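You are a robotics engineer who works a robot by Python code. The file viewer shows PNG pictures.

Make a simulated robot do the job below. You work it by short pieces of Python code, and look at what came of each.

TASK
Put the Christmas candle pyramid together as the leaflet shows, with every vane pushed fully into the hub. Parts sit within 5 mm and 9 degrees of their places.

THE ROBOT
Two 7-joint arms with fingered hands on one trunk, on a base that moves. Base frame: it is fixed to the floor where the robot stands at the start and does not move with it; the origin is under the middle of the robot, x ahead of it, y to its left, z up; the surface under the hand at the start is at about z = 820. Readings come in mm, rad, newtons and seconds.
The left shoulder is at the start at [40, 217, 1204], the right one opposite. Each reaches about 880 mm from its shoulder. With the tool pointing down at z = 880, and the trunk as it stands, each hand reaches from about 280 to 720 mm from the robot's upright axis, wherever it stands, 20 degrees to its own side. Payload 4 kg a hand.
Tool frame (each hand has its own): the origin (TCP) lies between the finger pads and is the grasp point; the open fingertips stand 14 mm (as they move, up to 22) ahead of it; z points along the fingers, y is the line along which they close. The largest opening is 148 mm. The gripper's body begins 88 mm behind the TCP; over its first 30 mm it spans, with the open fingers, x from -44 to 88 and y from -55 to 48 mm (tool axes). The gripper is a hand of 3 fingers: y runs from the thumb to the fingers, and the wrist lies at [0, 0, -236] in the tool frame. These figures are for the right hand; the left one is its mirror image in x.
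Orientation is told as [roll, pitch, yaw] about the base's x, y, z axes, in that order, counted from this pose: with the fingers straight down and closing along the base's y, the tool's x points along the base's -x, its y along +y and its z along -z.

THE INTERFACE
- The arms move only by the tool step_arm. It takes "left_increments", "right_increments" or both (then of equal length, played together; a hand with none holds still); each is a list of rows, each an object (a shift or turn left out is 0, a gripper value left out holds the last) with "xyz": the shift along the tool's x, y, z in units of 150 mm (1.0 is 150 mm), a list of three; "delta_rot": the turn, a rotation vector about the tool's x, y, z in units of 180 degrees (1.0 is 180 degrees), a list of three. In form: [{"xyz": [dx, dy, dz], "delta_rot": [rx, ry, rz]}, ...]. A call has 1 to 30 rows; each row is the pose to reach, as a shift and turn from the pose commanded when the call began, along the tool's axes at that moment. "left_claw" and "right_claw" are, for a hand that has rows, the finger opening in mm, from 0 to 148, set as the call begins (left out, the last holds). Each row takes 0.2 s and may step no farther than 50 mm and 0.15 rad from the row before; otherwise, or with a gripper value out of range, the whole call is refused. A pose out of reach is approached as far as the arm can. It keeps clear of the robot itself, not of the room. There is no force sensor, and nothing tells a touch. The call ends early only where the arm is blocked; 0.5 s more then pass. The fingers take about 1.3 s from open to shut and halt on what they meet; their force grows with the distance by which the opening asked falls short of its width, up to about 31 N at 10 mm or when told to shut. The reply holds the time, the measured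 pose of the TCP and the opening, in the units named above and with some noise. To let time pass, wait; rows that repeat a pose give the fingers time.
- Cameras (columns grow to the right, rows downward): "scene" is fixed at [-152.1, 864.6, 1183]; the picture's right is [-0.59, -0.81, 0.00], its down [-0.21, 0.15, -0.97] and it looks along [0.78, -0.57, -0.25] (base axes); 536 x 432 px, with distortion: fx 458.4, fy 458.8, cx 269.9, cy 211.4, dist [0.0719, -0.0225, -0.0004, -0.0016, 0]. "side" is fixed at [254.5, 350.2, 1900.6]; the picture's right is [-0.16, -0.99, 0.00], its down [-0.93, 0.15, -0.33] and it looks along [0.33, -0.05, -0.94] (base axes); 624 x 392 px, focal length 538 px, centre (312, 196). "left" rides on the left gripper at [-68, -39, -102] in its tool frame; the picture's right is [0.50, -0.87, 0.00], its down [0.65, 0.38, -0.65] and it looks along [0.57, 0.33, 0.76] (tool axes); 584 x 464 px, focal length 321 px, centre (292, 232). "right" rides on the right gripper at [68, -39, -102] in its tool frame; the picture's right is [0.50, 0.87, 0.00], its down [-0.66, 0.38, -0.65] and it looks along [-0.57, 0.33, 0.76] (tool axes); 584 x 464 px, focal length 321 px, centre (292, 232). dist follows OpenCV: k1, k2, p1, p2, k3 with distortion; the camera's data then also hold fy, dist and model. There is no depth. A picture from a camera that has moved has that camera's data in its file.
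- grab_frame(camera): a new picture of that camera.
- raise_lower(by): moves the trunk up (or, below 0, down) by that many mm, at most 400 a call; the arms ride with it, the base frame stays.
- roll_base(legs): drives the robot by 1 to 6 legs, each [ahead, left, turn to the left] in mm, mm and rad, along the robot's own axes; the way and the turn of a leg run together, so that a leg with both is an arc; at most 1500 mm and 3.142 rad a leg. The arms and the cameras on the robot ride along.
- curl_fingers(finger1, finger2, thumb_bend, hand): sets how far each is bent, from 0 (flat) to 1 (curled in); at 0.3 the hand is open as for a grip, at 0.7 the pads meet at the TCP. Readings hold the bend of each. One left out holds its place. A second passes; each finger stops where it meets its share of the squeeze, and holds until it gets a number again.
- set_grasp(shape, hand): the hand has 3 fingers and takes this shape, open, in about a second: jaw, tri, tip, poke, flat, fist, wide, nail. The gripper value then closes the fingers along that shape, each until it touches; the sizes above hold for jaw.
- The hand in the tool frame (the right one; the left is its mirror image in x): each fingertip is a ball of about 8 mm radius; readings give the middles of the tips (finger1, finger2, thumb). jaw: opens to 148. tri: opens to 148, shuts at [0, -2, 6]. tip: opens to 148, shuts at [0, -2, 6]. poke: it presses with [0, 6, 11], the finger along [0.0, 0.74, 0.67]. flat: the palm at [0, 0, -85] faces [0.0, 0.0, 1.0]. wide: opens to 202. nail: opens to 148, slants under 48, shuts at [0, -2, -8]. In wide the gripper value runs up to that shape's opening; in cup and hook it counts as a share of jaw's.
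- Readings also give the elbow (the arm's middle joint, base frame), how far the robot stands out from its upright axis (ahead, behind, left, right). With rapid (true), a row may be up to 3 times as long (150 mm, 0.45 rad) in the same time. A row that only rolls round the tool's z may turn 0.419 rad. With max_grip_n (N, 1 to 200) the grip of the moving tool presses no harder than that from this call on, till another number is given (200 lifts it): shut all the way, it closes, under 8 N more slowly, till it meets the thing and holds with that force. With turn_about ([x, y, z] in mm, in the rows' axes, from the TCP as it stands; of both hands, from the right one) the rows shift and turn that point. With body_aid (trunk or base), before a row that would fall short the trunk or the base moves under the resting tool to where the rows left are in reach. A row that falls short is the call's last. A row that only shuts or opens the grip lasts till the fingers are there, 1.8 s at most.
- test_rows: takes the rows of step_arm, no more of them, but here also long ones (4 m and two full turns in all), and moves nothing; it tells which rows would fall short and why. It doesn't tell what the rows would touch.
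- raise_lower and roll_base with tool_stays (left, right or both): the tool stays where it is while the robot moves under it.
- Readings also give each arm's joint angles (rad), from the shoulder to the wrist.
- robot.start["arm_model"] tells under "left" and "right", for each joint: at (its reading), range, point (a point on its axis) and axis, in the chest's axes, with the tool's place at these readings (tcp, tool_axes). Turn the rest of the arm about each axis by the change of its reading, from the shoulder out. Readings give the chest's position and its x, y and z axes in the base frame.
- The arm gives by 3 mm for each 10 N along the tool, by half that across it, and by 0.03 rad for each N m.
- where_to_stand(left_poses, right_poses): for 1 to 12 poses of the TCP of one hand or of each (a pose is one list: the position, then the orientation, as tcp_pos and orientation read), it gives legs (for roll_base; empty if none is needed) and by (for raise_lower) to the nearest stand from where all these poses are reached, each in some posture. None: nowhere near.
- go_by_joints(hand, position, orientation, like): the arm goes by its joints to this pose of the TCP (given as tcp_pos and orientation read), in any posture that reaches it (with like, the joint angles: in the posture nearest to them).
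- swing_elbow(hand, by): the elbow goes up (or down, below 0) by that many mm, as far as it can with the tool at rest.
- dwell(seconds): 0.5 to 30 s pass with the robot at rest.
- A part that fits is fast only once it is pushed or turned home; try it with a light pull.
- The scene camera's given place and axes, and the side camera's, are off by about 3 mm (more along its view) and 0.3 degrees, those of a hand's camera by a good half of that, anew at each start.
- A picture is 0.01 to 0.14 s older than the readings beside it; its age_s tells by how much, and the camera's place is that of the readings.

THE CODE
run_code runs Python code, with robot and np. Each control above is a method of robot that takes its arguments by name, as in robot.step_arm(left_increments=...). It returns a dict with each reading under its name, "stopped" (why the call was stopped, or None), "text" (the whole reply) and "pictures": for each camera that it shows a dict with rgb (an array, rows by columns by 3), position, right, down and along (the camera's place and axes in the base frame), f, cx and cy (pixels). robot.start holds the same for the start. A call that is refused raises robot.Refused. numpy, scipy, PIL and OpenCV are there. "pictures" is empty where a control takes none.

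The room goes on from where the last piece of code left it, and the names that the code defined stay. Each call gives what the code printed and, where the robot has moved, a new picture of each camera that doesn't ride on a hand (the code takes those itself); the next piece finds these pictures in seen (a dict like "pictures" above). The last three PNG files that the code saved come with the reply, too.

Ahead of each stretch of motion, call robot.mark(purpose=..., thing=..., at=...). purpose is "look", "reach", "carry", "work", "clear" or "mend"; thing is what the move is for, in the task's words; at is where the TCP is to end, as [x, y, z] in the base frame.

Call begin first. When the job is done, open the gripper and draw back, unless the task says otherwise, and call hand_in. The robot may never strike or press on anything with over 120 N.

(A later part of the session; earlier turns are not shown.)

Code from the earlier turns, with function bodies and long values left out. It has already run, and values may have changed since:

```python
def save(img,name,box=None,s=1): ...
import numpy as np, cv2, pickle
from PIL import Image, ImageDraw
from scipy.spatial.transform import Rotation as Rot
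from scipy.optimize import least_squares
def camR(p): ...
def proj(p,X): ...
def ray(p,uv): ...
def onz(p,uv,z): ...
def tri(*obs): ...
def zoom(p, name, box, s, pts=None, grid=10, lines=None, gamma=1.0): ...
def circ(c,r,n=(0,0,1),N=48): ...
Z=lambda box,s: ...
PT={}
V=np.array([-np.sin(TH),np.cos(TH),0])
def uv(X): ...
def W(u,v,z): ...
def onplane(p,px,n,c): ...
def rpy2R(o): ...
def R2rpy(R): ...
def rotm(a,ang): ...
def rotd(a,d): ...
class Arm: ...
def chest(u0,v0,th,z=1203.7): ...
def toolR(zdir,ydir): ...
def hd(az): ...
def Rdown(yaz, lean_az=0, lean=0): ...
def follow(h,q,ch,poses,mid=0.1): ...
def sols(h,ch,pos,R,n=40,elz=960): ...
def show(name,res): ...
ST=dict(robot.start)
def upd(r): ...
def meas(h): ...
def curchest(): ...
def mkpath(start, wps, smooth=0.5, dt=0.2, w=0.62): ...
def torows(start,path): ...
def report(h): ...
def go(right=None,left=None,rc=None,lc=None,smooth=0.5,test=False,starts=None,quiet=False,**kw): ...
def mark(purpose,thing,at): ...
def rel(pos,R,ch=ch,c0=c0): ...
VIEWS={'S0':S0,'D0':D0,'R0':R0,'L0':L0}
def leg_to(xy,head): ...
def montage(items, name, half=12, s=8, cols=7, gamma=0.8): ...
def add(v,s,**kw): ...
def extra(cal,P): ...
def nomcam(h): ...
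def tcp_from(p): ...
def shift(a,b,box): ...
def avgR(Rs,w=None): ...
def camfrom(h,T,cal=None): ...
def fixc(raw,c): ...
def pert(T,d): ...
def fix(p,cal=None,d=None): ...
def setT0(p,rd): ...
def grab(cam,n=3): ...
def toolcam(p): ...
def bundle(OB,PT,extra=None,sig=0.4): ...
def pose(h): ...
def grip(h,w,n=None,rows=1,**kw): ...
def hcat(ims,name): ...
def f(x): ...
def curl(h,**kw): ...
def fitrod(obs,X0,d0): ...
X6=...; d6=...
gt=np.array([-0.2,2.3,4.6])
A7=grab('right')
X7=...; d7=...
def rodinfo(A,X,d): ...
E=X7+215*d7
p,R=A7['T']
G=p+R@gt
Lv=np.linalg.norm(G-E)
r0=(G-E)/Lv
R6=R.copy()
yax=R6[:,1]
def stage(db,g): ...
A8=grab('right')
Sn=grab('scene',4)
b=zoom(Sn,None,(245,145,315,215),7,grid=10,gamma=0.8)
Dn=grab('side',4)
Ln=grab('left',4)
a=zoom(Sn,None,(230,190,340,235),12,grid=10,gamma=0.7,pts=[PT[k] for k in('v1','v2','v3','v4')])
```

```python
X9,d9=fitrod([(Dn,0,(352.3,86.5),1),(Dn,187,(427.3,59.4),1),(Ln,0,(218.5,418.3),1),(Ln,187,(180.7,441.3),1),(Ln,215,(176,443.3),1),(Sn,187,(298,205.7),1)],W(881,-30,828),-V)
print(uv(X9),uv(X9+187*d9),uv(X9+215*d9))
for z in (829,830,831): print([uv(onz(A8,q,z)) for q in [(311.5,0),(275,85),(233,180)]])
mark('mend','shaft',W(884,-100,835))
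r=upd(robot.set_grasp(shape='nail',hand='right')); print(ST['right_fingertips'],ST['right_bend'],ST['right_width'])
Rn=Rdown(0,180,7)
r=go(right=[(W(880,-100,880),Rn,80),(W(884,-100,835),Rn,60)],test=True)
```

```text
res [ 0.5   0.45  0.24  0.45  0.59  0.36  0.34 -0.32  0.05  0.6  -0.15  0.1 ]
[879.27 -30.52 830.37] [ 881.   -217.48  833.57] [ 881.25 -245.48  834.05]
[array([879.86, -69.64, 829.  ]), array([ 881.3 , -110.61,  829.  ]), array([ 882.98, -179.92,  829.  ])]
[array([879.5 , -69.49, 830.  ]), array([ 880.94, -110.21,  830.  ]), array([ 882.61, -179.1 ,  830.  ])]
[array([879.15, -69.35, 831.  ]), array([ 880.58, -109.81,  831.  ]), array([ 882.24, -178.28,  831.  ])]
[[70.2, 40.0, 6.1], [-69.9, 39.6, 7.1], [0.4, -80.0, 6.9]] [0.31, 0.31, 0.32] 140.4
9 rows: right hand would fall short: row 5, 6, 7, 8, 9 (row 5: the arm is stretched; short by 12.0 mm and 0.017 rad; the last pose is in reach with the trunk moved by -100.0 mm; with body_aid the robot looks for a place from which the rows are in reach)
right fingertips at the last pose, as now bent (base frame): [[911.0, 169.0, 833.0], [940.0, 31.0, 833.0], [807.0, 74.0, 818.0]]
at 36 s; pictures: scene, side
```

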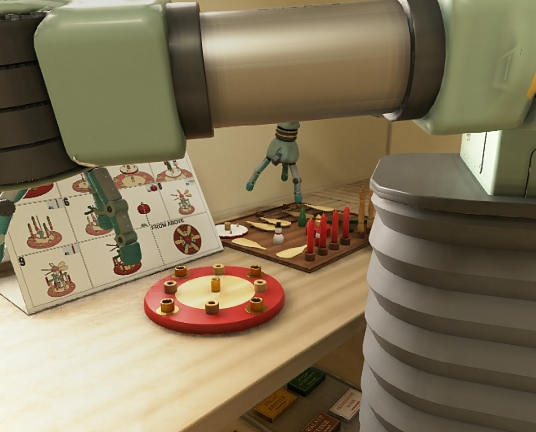

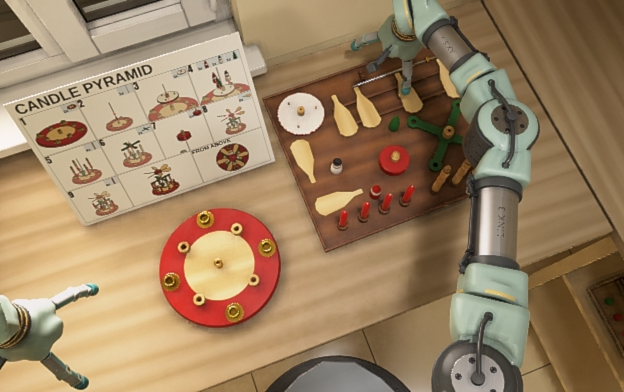

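```python
lg=leg_to(W(113,170,0)[:2],np.radians(12.3+35)); print(lg)
r=upd(robot.roll_base(legs=[lg],tool_stays='both')); print(ST['robot x, y, heading'],uv([*ST['robot x, y, heading'][:2],0])); report('left'); report('right')
Rn=Rdown(1,180,3)
r=go(right=[(W(883,-100,870),Rn,80),(W(884,-100,832),Rn,60)],test=True)
if 'every row' in r['text']:
    go(right=[(W(883,-100,868),Rn,60)],rc=20)
    print(ST['right_fingertips'],ST['right_bend'])
    A9=grab('right'); Sn=grab('scene',4)
    a=zoom(A9,None,(140,0,480,380),2.7,grid=20,gamma=0.7,lines=[[X9,X9+215*d9]]); b=zoom(Sn,None,(240,160,310,230),7,grid=10,gamma=0.8)
    hcat([a,b],'a.png')
```

```text
[-59.018181004037366, -97.28019308400913, 0.17454073619331778]
[77.3, 194.8, 0.821] [117.02 173.86   0.  ]
left uv [ 537.95  634.48 1008.65] xyz [ 390.44  734.51 1008.65] z [-0.   -0.01 -1.  ] y [-0.34 -0.94  0.01] w 147.9 q [ 1.52  0.34 -1.34  1.14 -2.46  2.16  0.64] el [ 257.  654. 1207.] t 39.0
right uv [ 881.31 -121.93  907.89] xyz [887.05  68.62 907.89] z [ 0.25 -0.09 -0.96] y [ 0.97 -0.05  0.25] w 148.0 q [ 0.66  1.16 -0.39  1.2  -2.75  1.85  3.02] el [ 554. -189. 1109.] t 39.0
9 rows: every row is in reach
right fingertips at the last pose, as now bent (base frame): [[910.0, 169.0, 829.0], [943.0, 31.0, 829.0], [806.0, 71.0, 822.0]]
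right uv [ 884.07 -101.4   869.19] xyz [885.38  89.26 869.19] z [ 0.05 -0.   -1.  ] y [1.   0.02 0.05] w 21.5 q [ 0.94  1.02 -0.61  0.78 -2.69  1.89  2.71] el [ 588. -130. 1111.] t 41.8
  miss [ 1.07 -1.4   1.19] rot deg [-0.21 -0.1   0.21] rows 7
[[14.3, 8.2, -8.7], [-14.1, 8.2, -9.4], [-0.1, -20.0, -9.0]] [0.71, 0.71, 0.57]
at 42 s; pictures: scene, side, a.png
```

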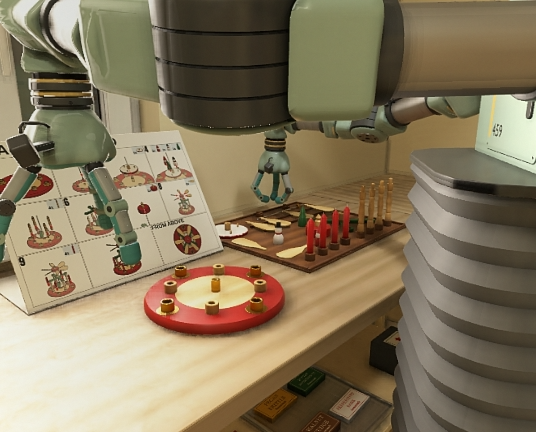

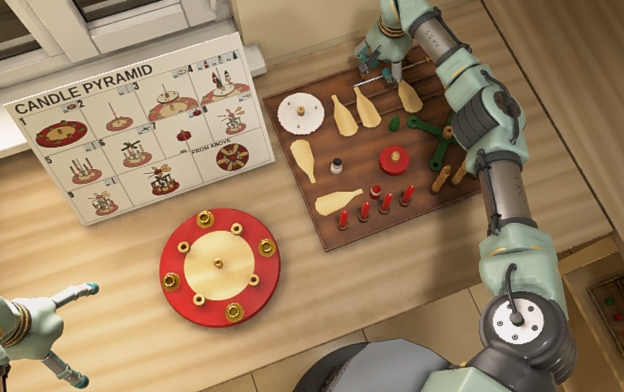

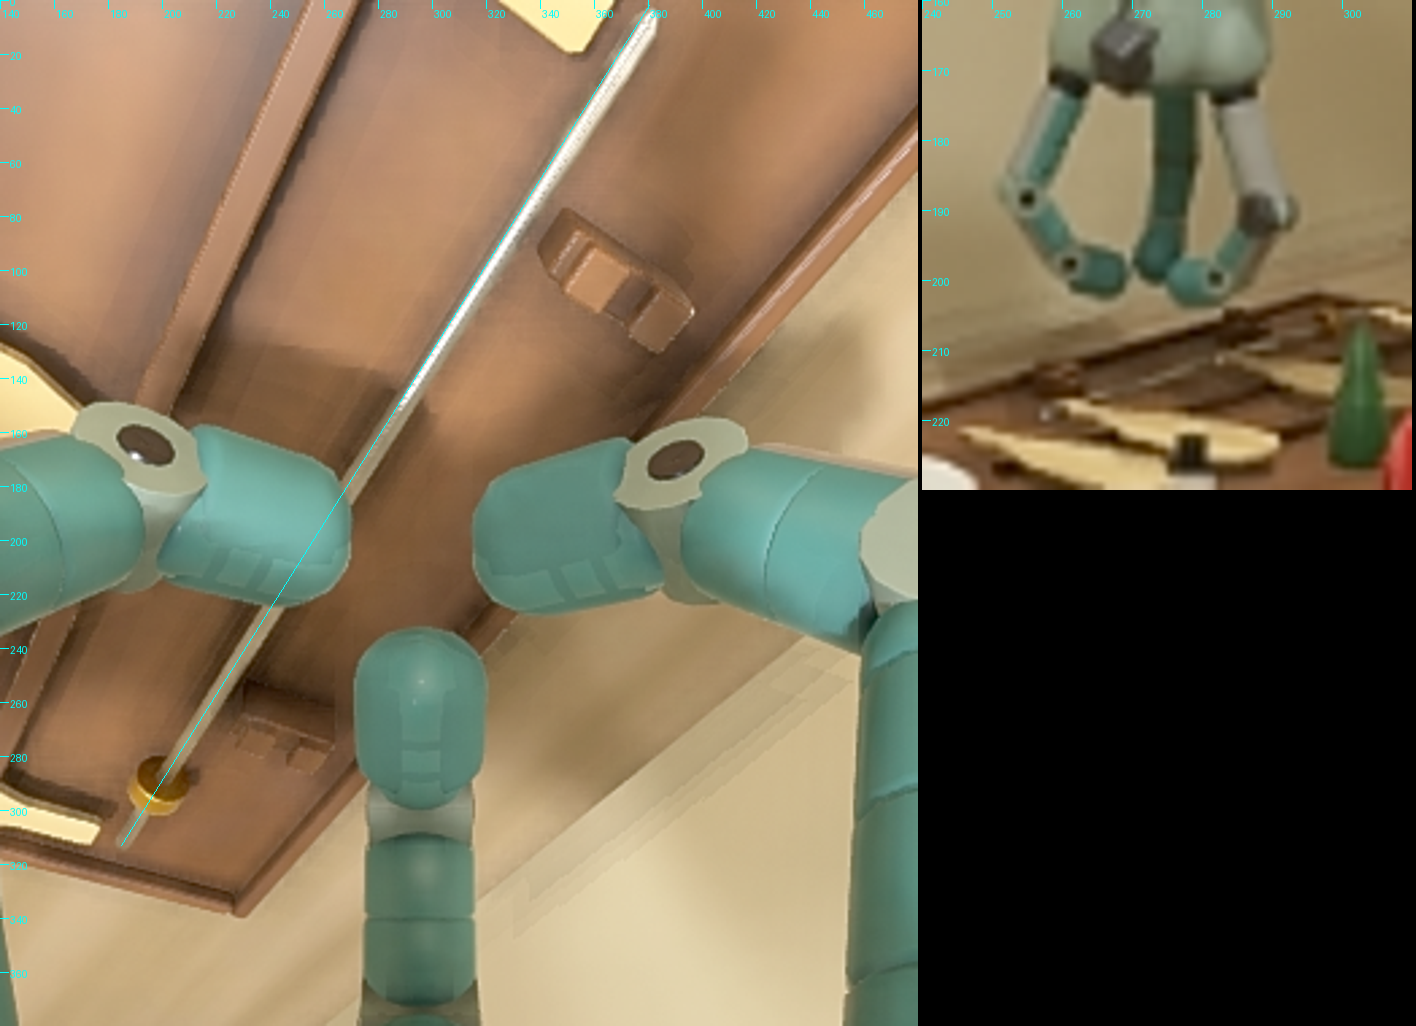

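```python
zoom(A9,'a.png',(0,0,584,464),2.4,grid=40,gamma=0.8)
tc=toolcam(A9)
print('thumb DIP',onplane(tc,(194,164.5),np.array([1.,0,0]),9.7))
n1=np.array([0.5,-0.866,0]); X=onplane(tc,(390.5,170.3),n1,9.6); print('f1 DIP',X,X@[0.866,0.5,0])
for nm,q,z in [('rail far top',(263,0),833),('rail near top',(249,0),833),('rail far top',(196,150),833),('rest1 near base',(339,94),826),('rest1 near base',(350,77),826),('rest1 far top',(397,114),843),('rest1 far top',(384,130),843),('rest2',(228,254),826),('rest2',(264,262),826),('rest2top',(260,278),843),('tang2',(355,20),835.7),('tray corner',(228,339),830),('rim',(400,140),830)]:
    print(nm,uv(onz(A9,q,z)))
R2=VIEWS['R2']
zoom(R2,'b.png',(70,110,310,270),6,grid=20,gamma=0.8)
```

```text
thumb DIP [  9.7  -41.1  -15.84]
f1 DIP [ 38.5   11.14 -17.15] 38.90714793685012
rail far top [842.7  -51.41 833.  ]
rail near top [838.56 -53.9  833.  ]
rail far top [ 842.72 -117.4   833.  ]
rest1 near base [887.24 -64.9  826.  ]
rest1 near base [887.03 -56.86 826.  ]
rest1 far top [906.68 -55.74 843.  ]
rest1 far top [906.76 -63.61 843.  ]
rest2 [ 886.   -181.46  826.  ]
rest2 [ 909.78 -177.22  826.  ]
rest2top [ 905.92 -174.5   843.  ]
tang2 [873.28 -39.41 835.7 ]
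tray corner [ 926.3  -272.22  830.  ]
rim [924.01 -66.39 830.  ]
at 42 s; pictures: a.png, b.png
```

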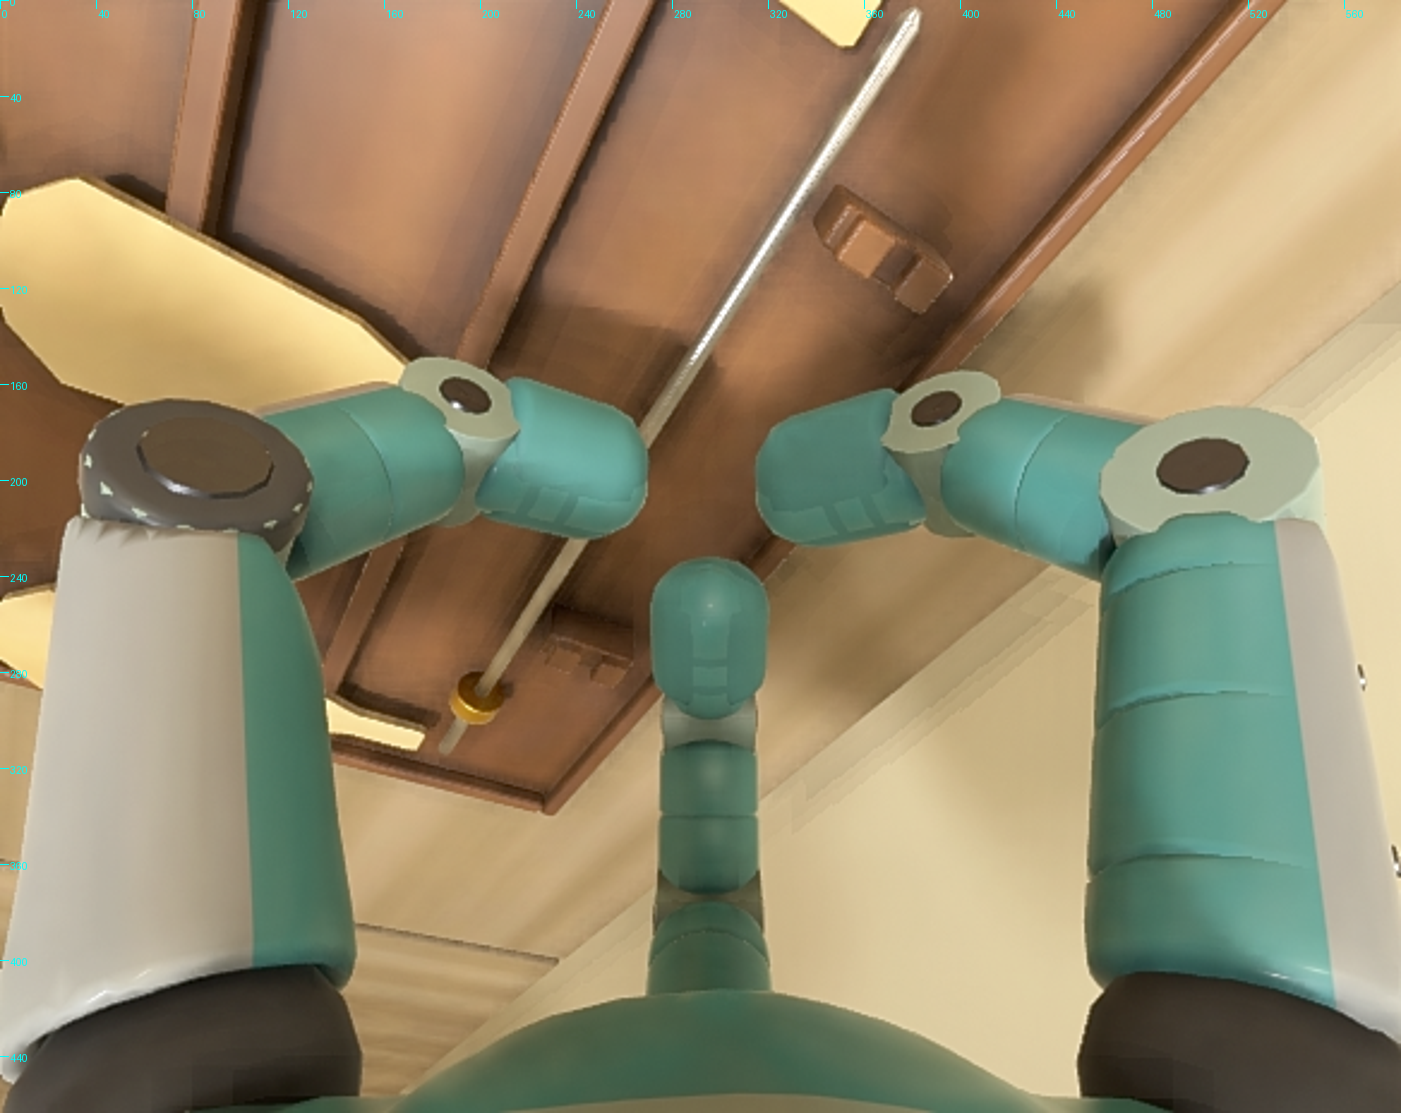

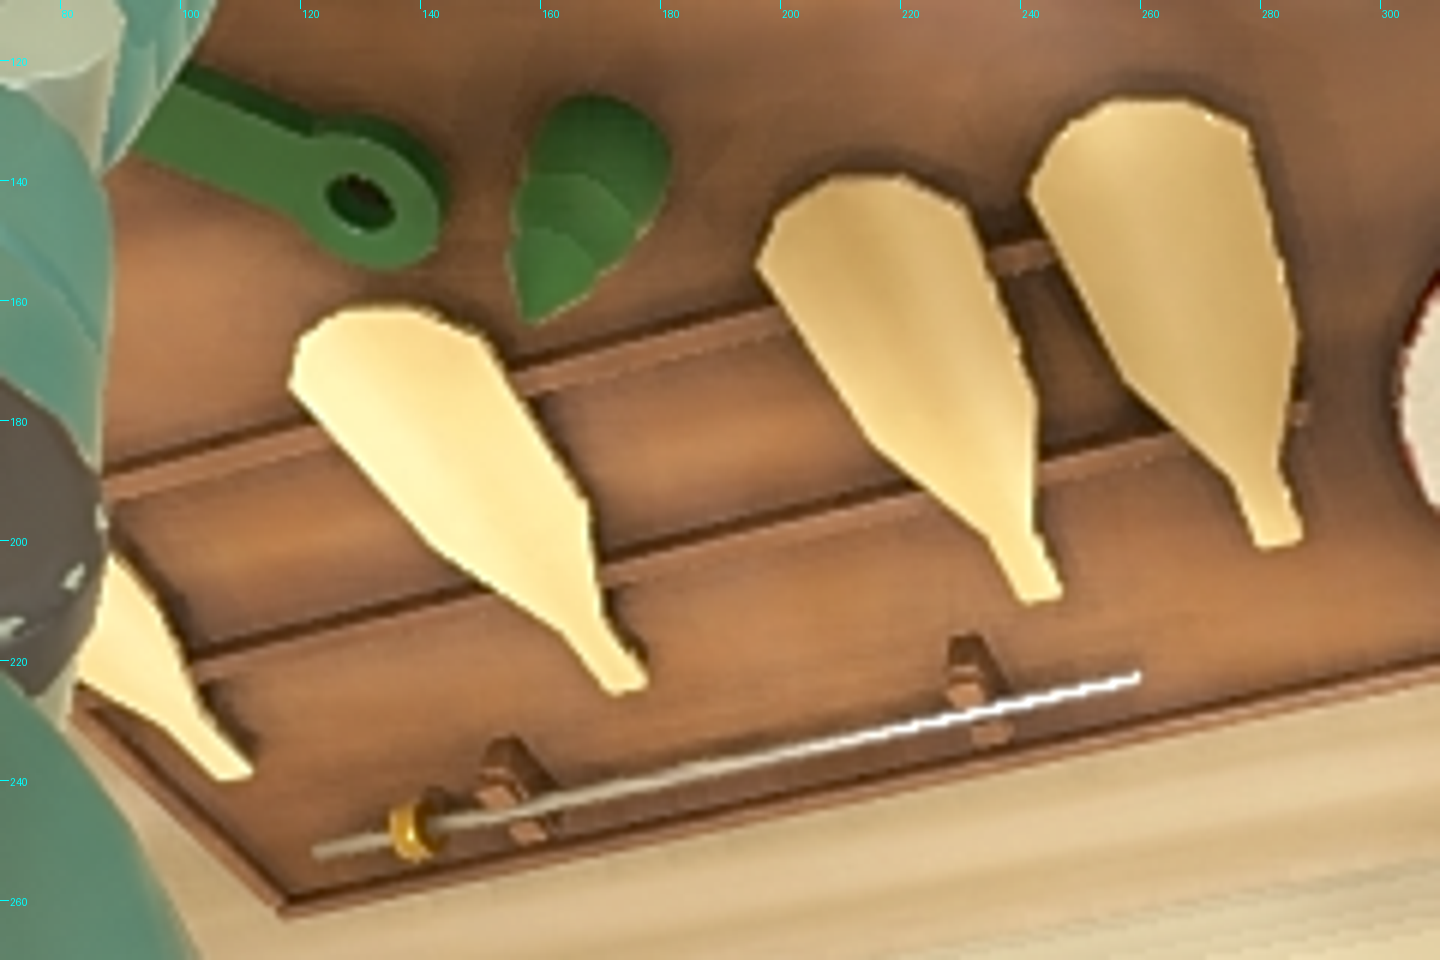

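```python
Rn=Rdown(1.5)
Pn=W(886.3,-111,824.8)
r=go(right=[(Pn+[0,0,25],Rn,60),(Pn,Rn,30)],test=True)
go(right=[(Pn+[0,0,25],Rn,60),(Pn+[0,0,17],Rn,40)],smooth=0.3)
A10=grab('right')
zoom(A10,'a.png',(100,0,480,380),3.2,grid=20,gamma=0.7,lines=[[X9,X9+215*d9],[W(886.8,-64.5,826),W(886.8,-56.5,826)],[W(906.7,-63.6,843),W(906.7,-55.7,843)],[W(842.7,-50,833),W(842.7,-150,833)]])
```

```text
9 rows: every row is in reach
right fingertips at the last pose, as now bent (base frame): [[894.0, 97.0, 833.0], [900.0, 69.0, 833.0], [870.0, 76.0, 833.0]]
right uv [ 887.79 -110.8   839.77] xyz [891.01  80.87 839.77] z [-0.  0. -1.] y [ 1.    0.02 -0.  ] w 19.5 q [ 1.07  0.92 -0.69  0.42 -2.66  1.78  2.57] el [ 605.  -90. 1123.] t 43.4
  miss [ 1.49  0.2  -2.03] rot deg [ 0.14  0.14 -0.14] rows 5
at 43 s; pictures: scene, side, a.png
```

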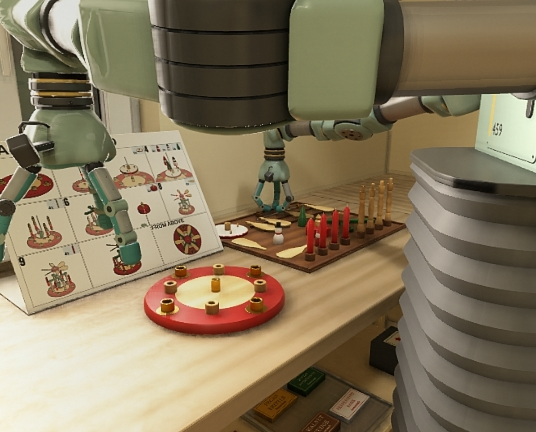

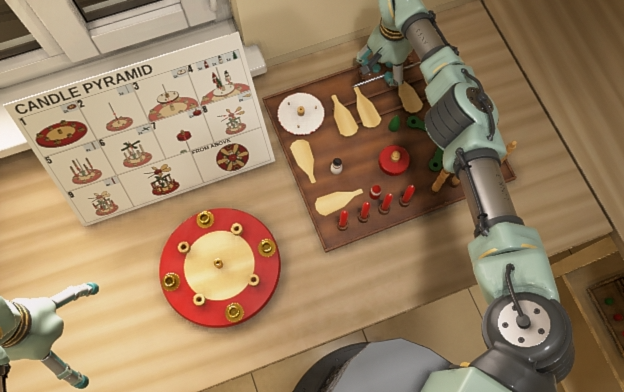

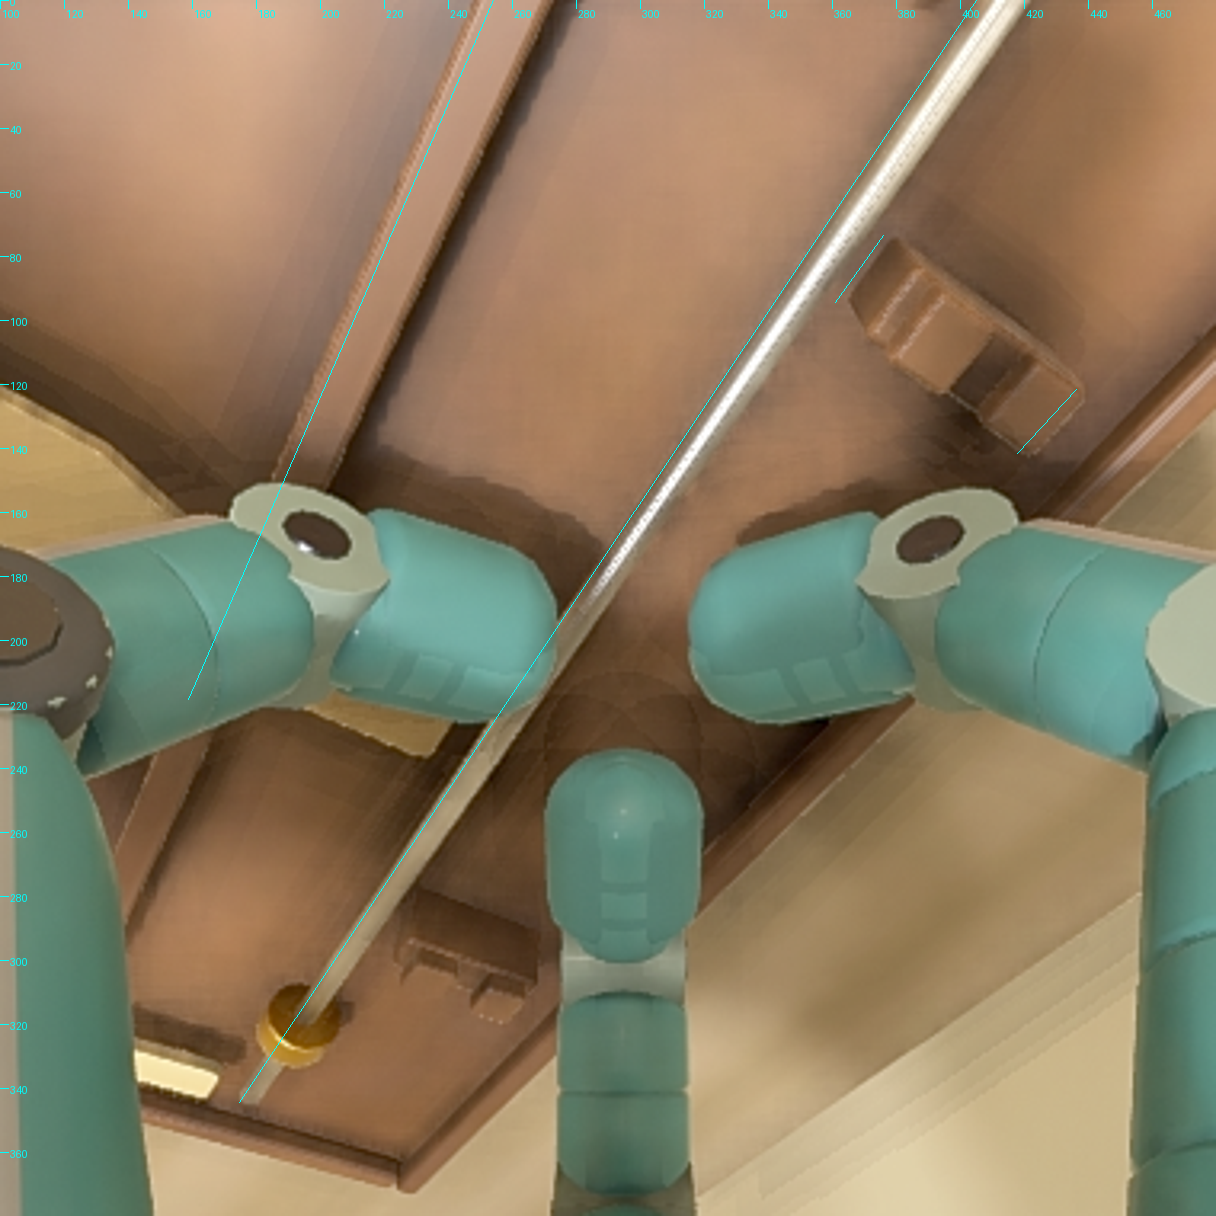

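```python
src9=r'''
KF={}; PC={}
def rawpose(h):
    p=dict(robot.grab_frame(camera=h)['pictures'][h]); p['cam']=h; a,b=tcp_from(p)
    return ((a+np.array(ST[h+'_tcp_pos']))/2,avgR([b,rpy2R(ST[h+'_orientation'])]))
def pose(h):
    # readings fused with the commanded steps
    k=KF.get(h)
    if k is not None and k['t']==ST['time']: return k['T']
    m=rawpose(h); vm=0.6**2
    if k is None or np.linalg.norm(m[0]-k['T'][0])>5: T=m; v=vm
    else:
        v=k['v']+0.15**2; g=v/(v+vm); T=(k['T'][0]+g*(m[0]-k['T'][0]),avgR([k['T'][1],m[1]],[1-max(g,.5),max(g,.5)])); v*=1-g
    KF[h]=dict(t=ST['time'],T=T,v=v,raw=m); return T
def predict(h,T):
    k=KF[h]; d=np.linalg.norm(T[0]-k['T'][0])+200*np.linalg.norm(Rot.from_matrix(T[1]@k['T'][1].T).as_rotvec())
    KF[h]=dict(t=-1,T=T,v=k['v']+0.25**2+(0.012*d)**2)
def setpose(h,T,v=0.04): KF[h]=dict(t=ST['time'],T=T,v=v)
def go(right=None,left=None,rc=None,lc=None,smooth=0.5,test=False,quiet=False,w=0.62,**kw):
    P={};S={}
    for h,wp in(('right',right),('left',left)):
        if wp is not None:
            S[h]=pose(h); P[h]=mkpath(S[h],wp,smooth,w=w)
    n=max(len(p) for p in P.values())
    for h in P: P[h]=P[h]+[P[h][-1]]*(n-len(P[h]))
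    if test:
        a={}
        for h in P:
            pp=P[h] if n<=30 else [P[h][i] for i in np.round(np.linspace(0,n-1,30)).astype(int)]
            a[h+'_increments']=torows(S[h],pp)
        r=robot.test_rows(**a); ok='every row is in reach' in r['text']; print(n,'rows:','ok' if ok else r['text']); return ok
    nch=int(np.ceil(n/30)); cuts=np.round(np.linspace(0,n,nch+1)).astype(int)
    for c in range(nch):
        a=dict(kw)
        for h in P:
            a[h+'_increments']=torows(S[h] if c==0 else P[h][cuts[c]-1],P[h][cuts[c]:cuts[c+1]])
        if c==0:
            if rc is not None: a['right_claw']=float(rc)
            if lc is not None: a['left_claw']=float(lc)
        r=upd(robot.step_arm(**a))
        if r.get('stopped'): break
    for h in P:
        if r.get('stopped'): KF.pop(h,None)
        else: predict(h,P[h][-1])
        pose(h)
        if not quiet: report(h); m=KF[h]['raw']; print('  raw miss',uv(m[0]-P[h][-1][0]),'rot deg',np.degrees(uv(Rot.from_matrix(m[1]@P[h][-1][1].T).as_rotvec())),'rows',n)
    return r
def grab(cam,n=3):
    acc=None
    for i in range(n):
        p=robot.grab_frame(camera=cam)['pictures'][cam]
        acc=p['rgb'].astype(np.float32) if acc is None else acc+p['rgb']
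    p=dict(p); p['rgb']=np.clip(acc/n+0.5,0,255).astype(np.uint8); p['cam']=cam; p['time']=ST['time']
    if cam in('left','right'): p['T0']=pose(cam); p['tips']=np.array(ST[cam+'_fingertips'])
    return fix(p)
def hcat(ims,name):
    M=Image.new('RGB',(sum(i.width for i in ims)+4*len(ims),max(i.height for i in ims))); x=0
    for i in ims: M.paste(i,(x,0)); x+=i.width+4
    M.save(name)
'''
open('lib9.py','w').write(src9); exec(src9)
p,R=pose('right')
go(right=[(p+[0,0,-15.8],R,25)],smooth=0.3)
A11=grab('right')
grip('right',0,5)
A12=grab('right')
hcat([zoom(x,None,(140,60,440,380),2.4,grid=20,gamma=0.7) for x in(A11,A12)],'a.png')
```

```text
right uv [ 887.45 -110.38  825.47] xyz [890.6   81.21 825.47] z [-0.  0. -1.] y [ 1.    0.02 -0.  ] w 19.4 q [ 1.16  0.85 -0.82  0.21 -2.54  1.67  2.52] el [ 618.  -60. 1129.] t 45.0
  raw miss [-0.58  0.73  2.62] rot deg [-0.06  0.22 -0.13] rows 5
right width 3.1 tips [[6.8, 4.0, -7.6], [-6.4, 4.0, -7.9], [0.7, -11.8, -7.6]] bend [0.74, 0.74, 0.61] t 46.2
at 46 s; pictures: scene, side, a.png
```

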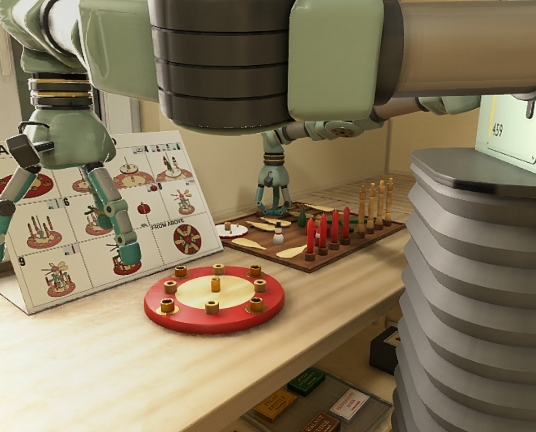

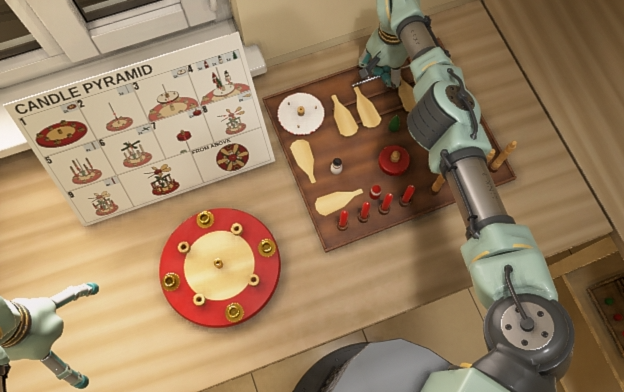

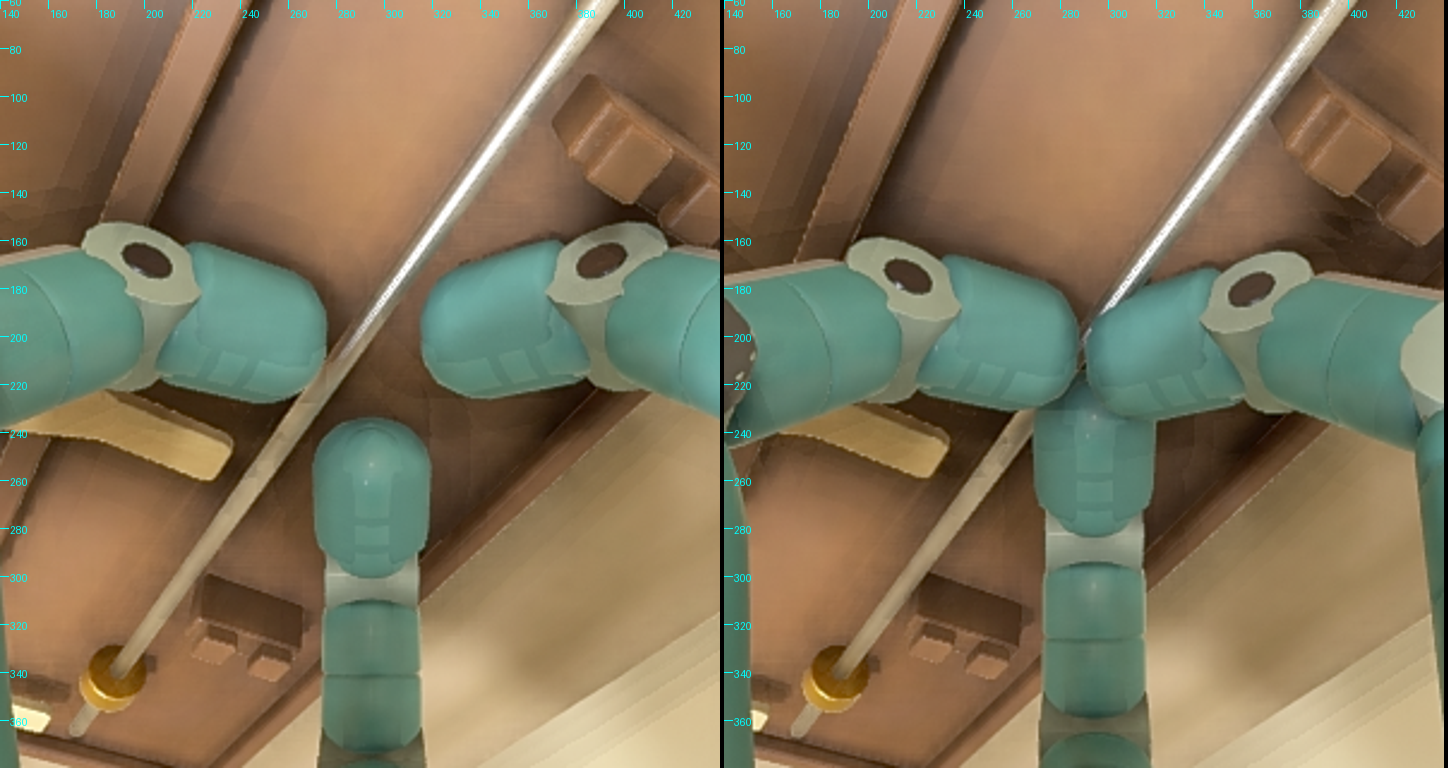

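```python
p,R=pose('right')
go(right=[(p+[0,0,10],R,25)],smooth=0.3)
print(ST['right_fingertips'])
A13=grab('right'); Sn=grab('scene',4)
a=zoom(A13,None,(140,0,480,380),2.7,grid=20,gamma=0.7); b=zoom(Sn,None,(240,170,310,240),7,grid=10,gamma=0.8)
hcat([a,b],'a.png')
```

```text
right uv [ 888.39 -110.93  835.1 ] xyz [891.63  80.87 835.1 ] z [-0.  0. -1.] y [ 1.    0.02 -0.  ] w 2.3 q [ 1.14  0.9  -0.92  0.3  -2.46  1.69  2.56] el [ 610.  -77. 1128.] t 47.6
  raw miss [ 1.23 -1.13 -1.23] rot deg [-0.03  0.09  0.09] rows 4
[[6.8, 4.0, -7.6], [-6.4, 4.0, -7.9], [-0.1, -9.8, -7.6]]
at 48 s; pictures: scene, side, a.png
```

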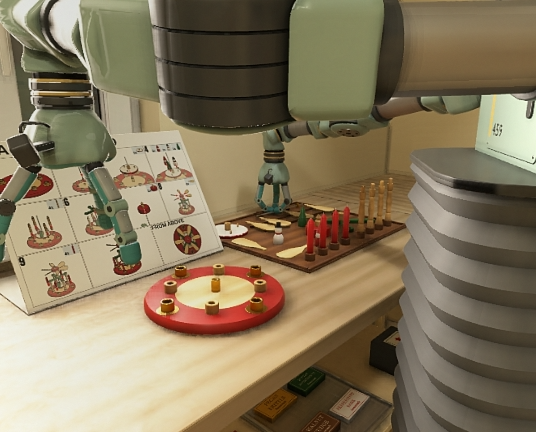

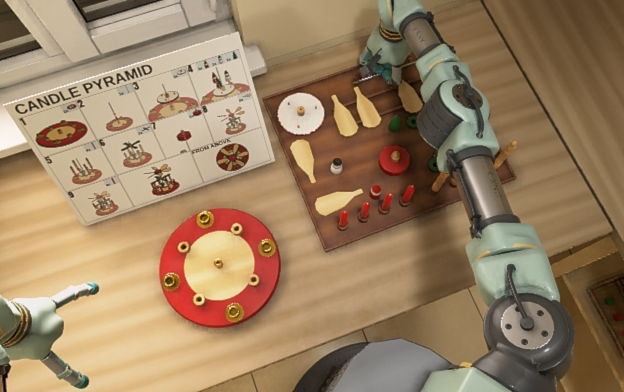

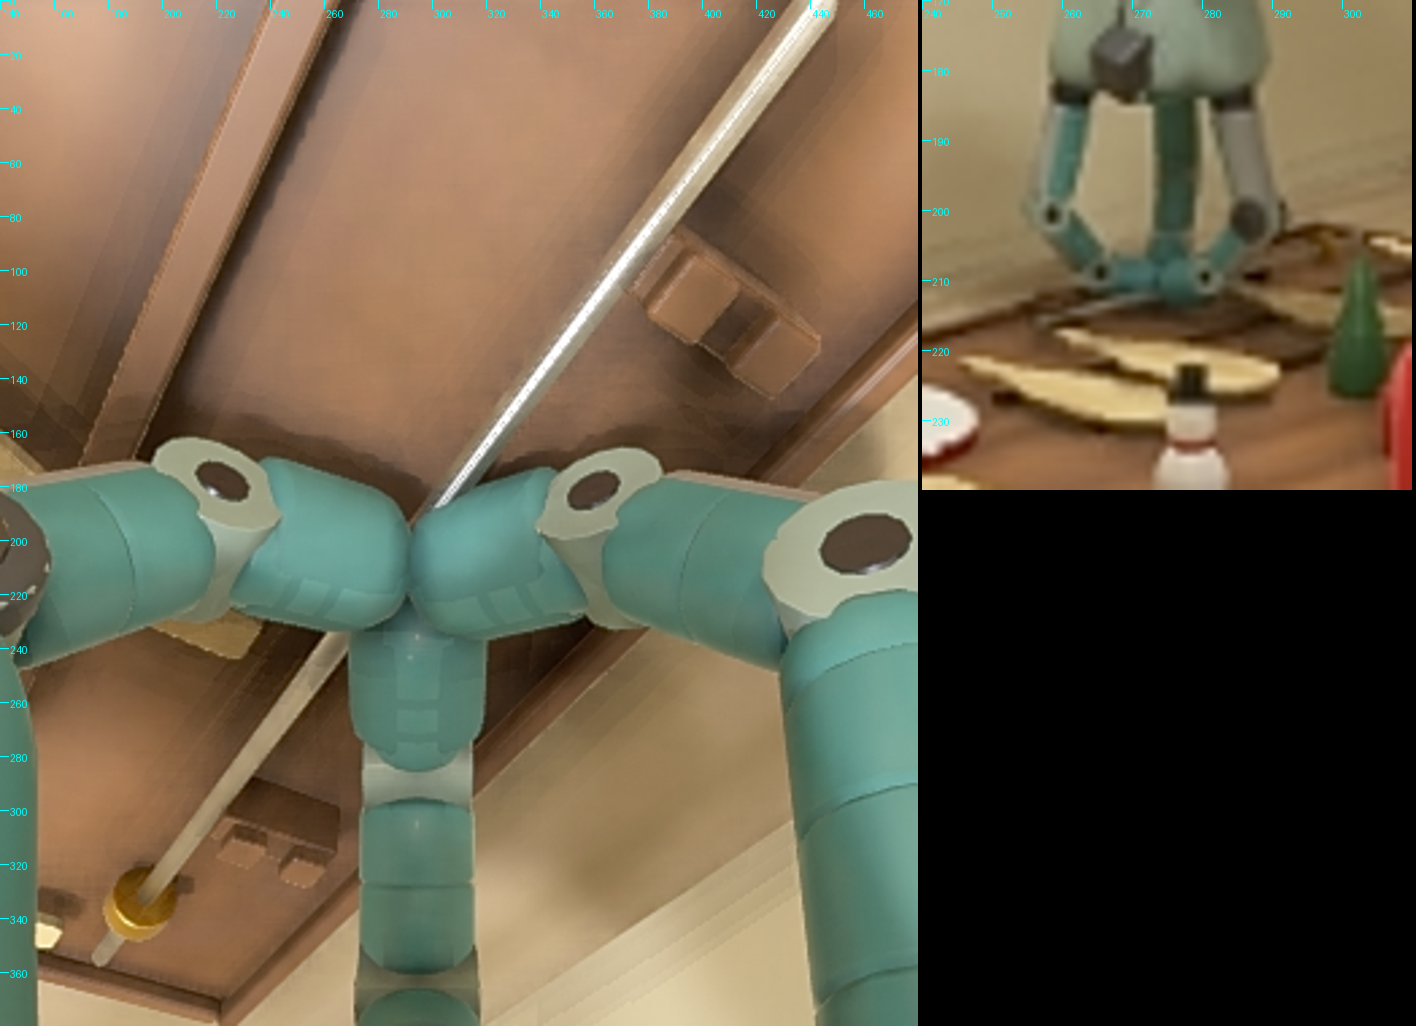

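```python
Ln=grab('left',4); Dn=grab('side',4)
def lineres(p,q,X,d):
    a,b=proj(p,[X,X+200*d]); n=np.array([a[1]-b[1],b[0]-a[0]]); return (np.array(q)-a)@n/np.linalg.norm(n)
def fitrod(obs,X0,d0,lines=()):
    def f(x):
        d=x[3:]/np.linalg.norm(x[3:]); r=[np.linalg.norm(x[3:])-1]
        for p,s,q,sg in obs: r+=list((proj(p,x[:3]+s*d)[0]-q)/sg)
        for p,q,sg in lines: r.append(lineres(p,q,x[:3],d)/sg)
        return np.array(r)
    s=least_squares(f,np.r_[X0,d0]); print('res',s.fun[1:]); return s.x[:3],s.x[3:]/np.linalg.norm(s.x[3:])
a=zoom(Ln,None,(160,410,240,464),9,grid=10,gamma=0.8); b=zoom(Sn,None,(250,195,310,225),12,grid=10,gamma=0.7); hcat([a,b],'a.png')
X13,d13=fitrod([(A13,187,(191.7,334.3),1),(A13,215,(176.5,355.5),1),(Sn,0,(256.5,216),.7),(Sn,187,(297,203.6),.7)],X9,d9,[(A13,(443.5,0),1),(A13,(307.5,180),1)])
rodinfo(A13,X13,d13); print(uv(X13+187*d13))
```

```text
res [-0.07  0.62 -0.13 -0.26 -1.   -0.23  0.1   1.64 -0.29  0.37]
top [884.41 -31.22 838.7 ] end [ 884.73 -246.2   835.8 ]
tool [79.79 -2.14 -3.51] [-1.   -0.02  0.01] alpha 0.7
[ 6.8  4.  -7.6] s 72.8 tip rel rod (y,z) 7.7 -5.0 9.2
[-6.4  4.  -7.9] s 86.0 tip rel rod (y,z) 8.0 -5.5 9.7
[-0.1 -9.8 -7.6] s 80.0 tip rel rod (y,z) -5.9 -5.1 7.8
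[ 884.69 -218.2   836.18]
at 48 s; pictures: a.png
```

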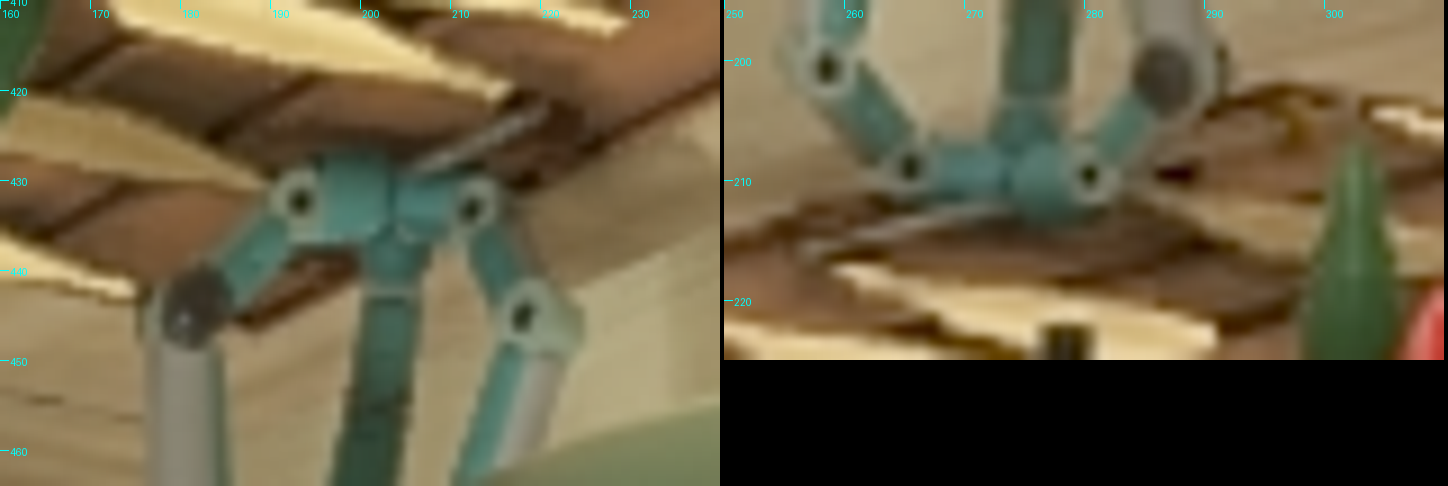

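```python
p,R=pose('right')
mark('carry','shaft',W(597,377,985))
go(right=[(p+[0,0,20],R,35)],smooth=0.4)
print(ST['right_fingertips'])
A14=grab('right'); Sn=grab('scene',4)
a=zoom(A14,None,(140,0,480,380),2.7,grid=20,gamma=0.7); b=zoom(Sn,None,(240,170,310,240),7,grid=10,gamma=0.8)
hcat([a,b],'a.png')
```

```text
right uv [ 887.65 -110.72  854.94] xyz [890.86  80.92 854.94] z [-0.  0. -1.] y [ 1.    0.02 -0.  ] w 2.2 q [ 1.11  0.98 -0.93  0.52 -2.46  1.78  2.64] el [ 605. -103. 1133.] t 49.9
  raw miss [-1.66  0.48 -0.37] rot deg [ 0.01 -0.    0.02] rows 5
[[6.8, 4.0, -7.6], [-6.4, 4.0, -7.9], [-0.1, -9.8, -7.6]]
at 50 s; pictures: scene, side, a.png
```

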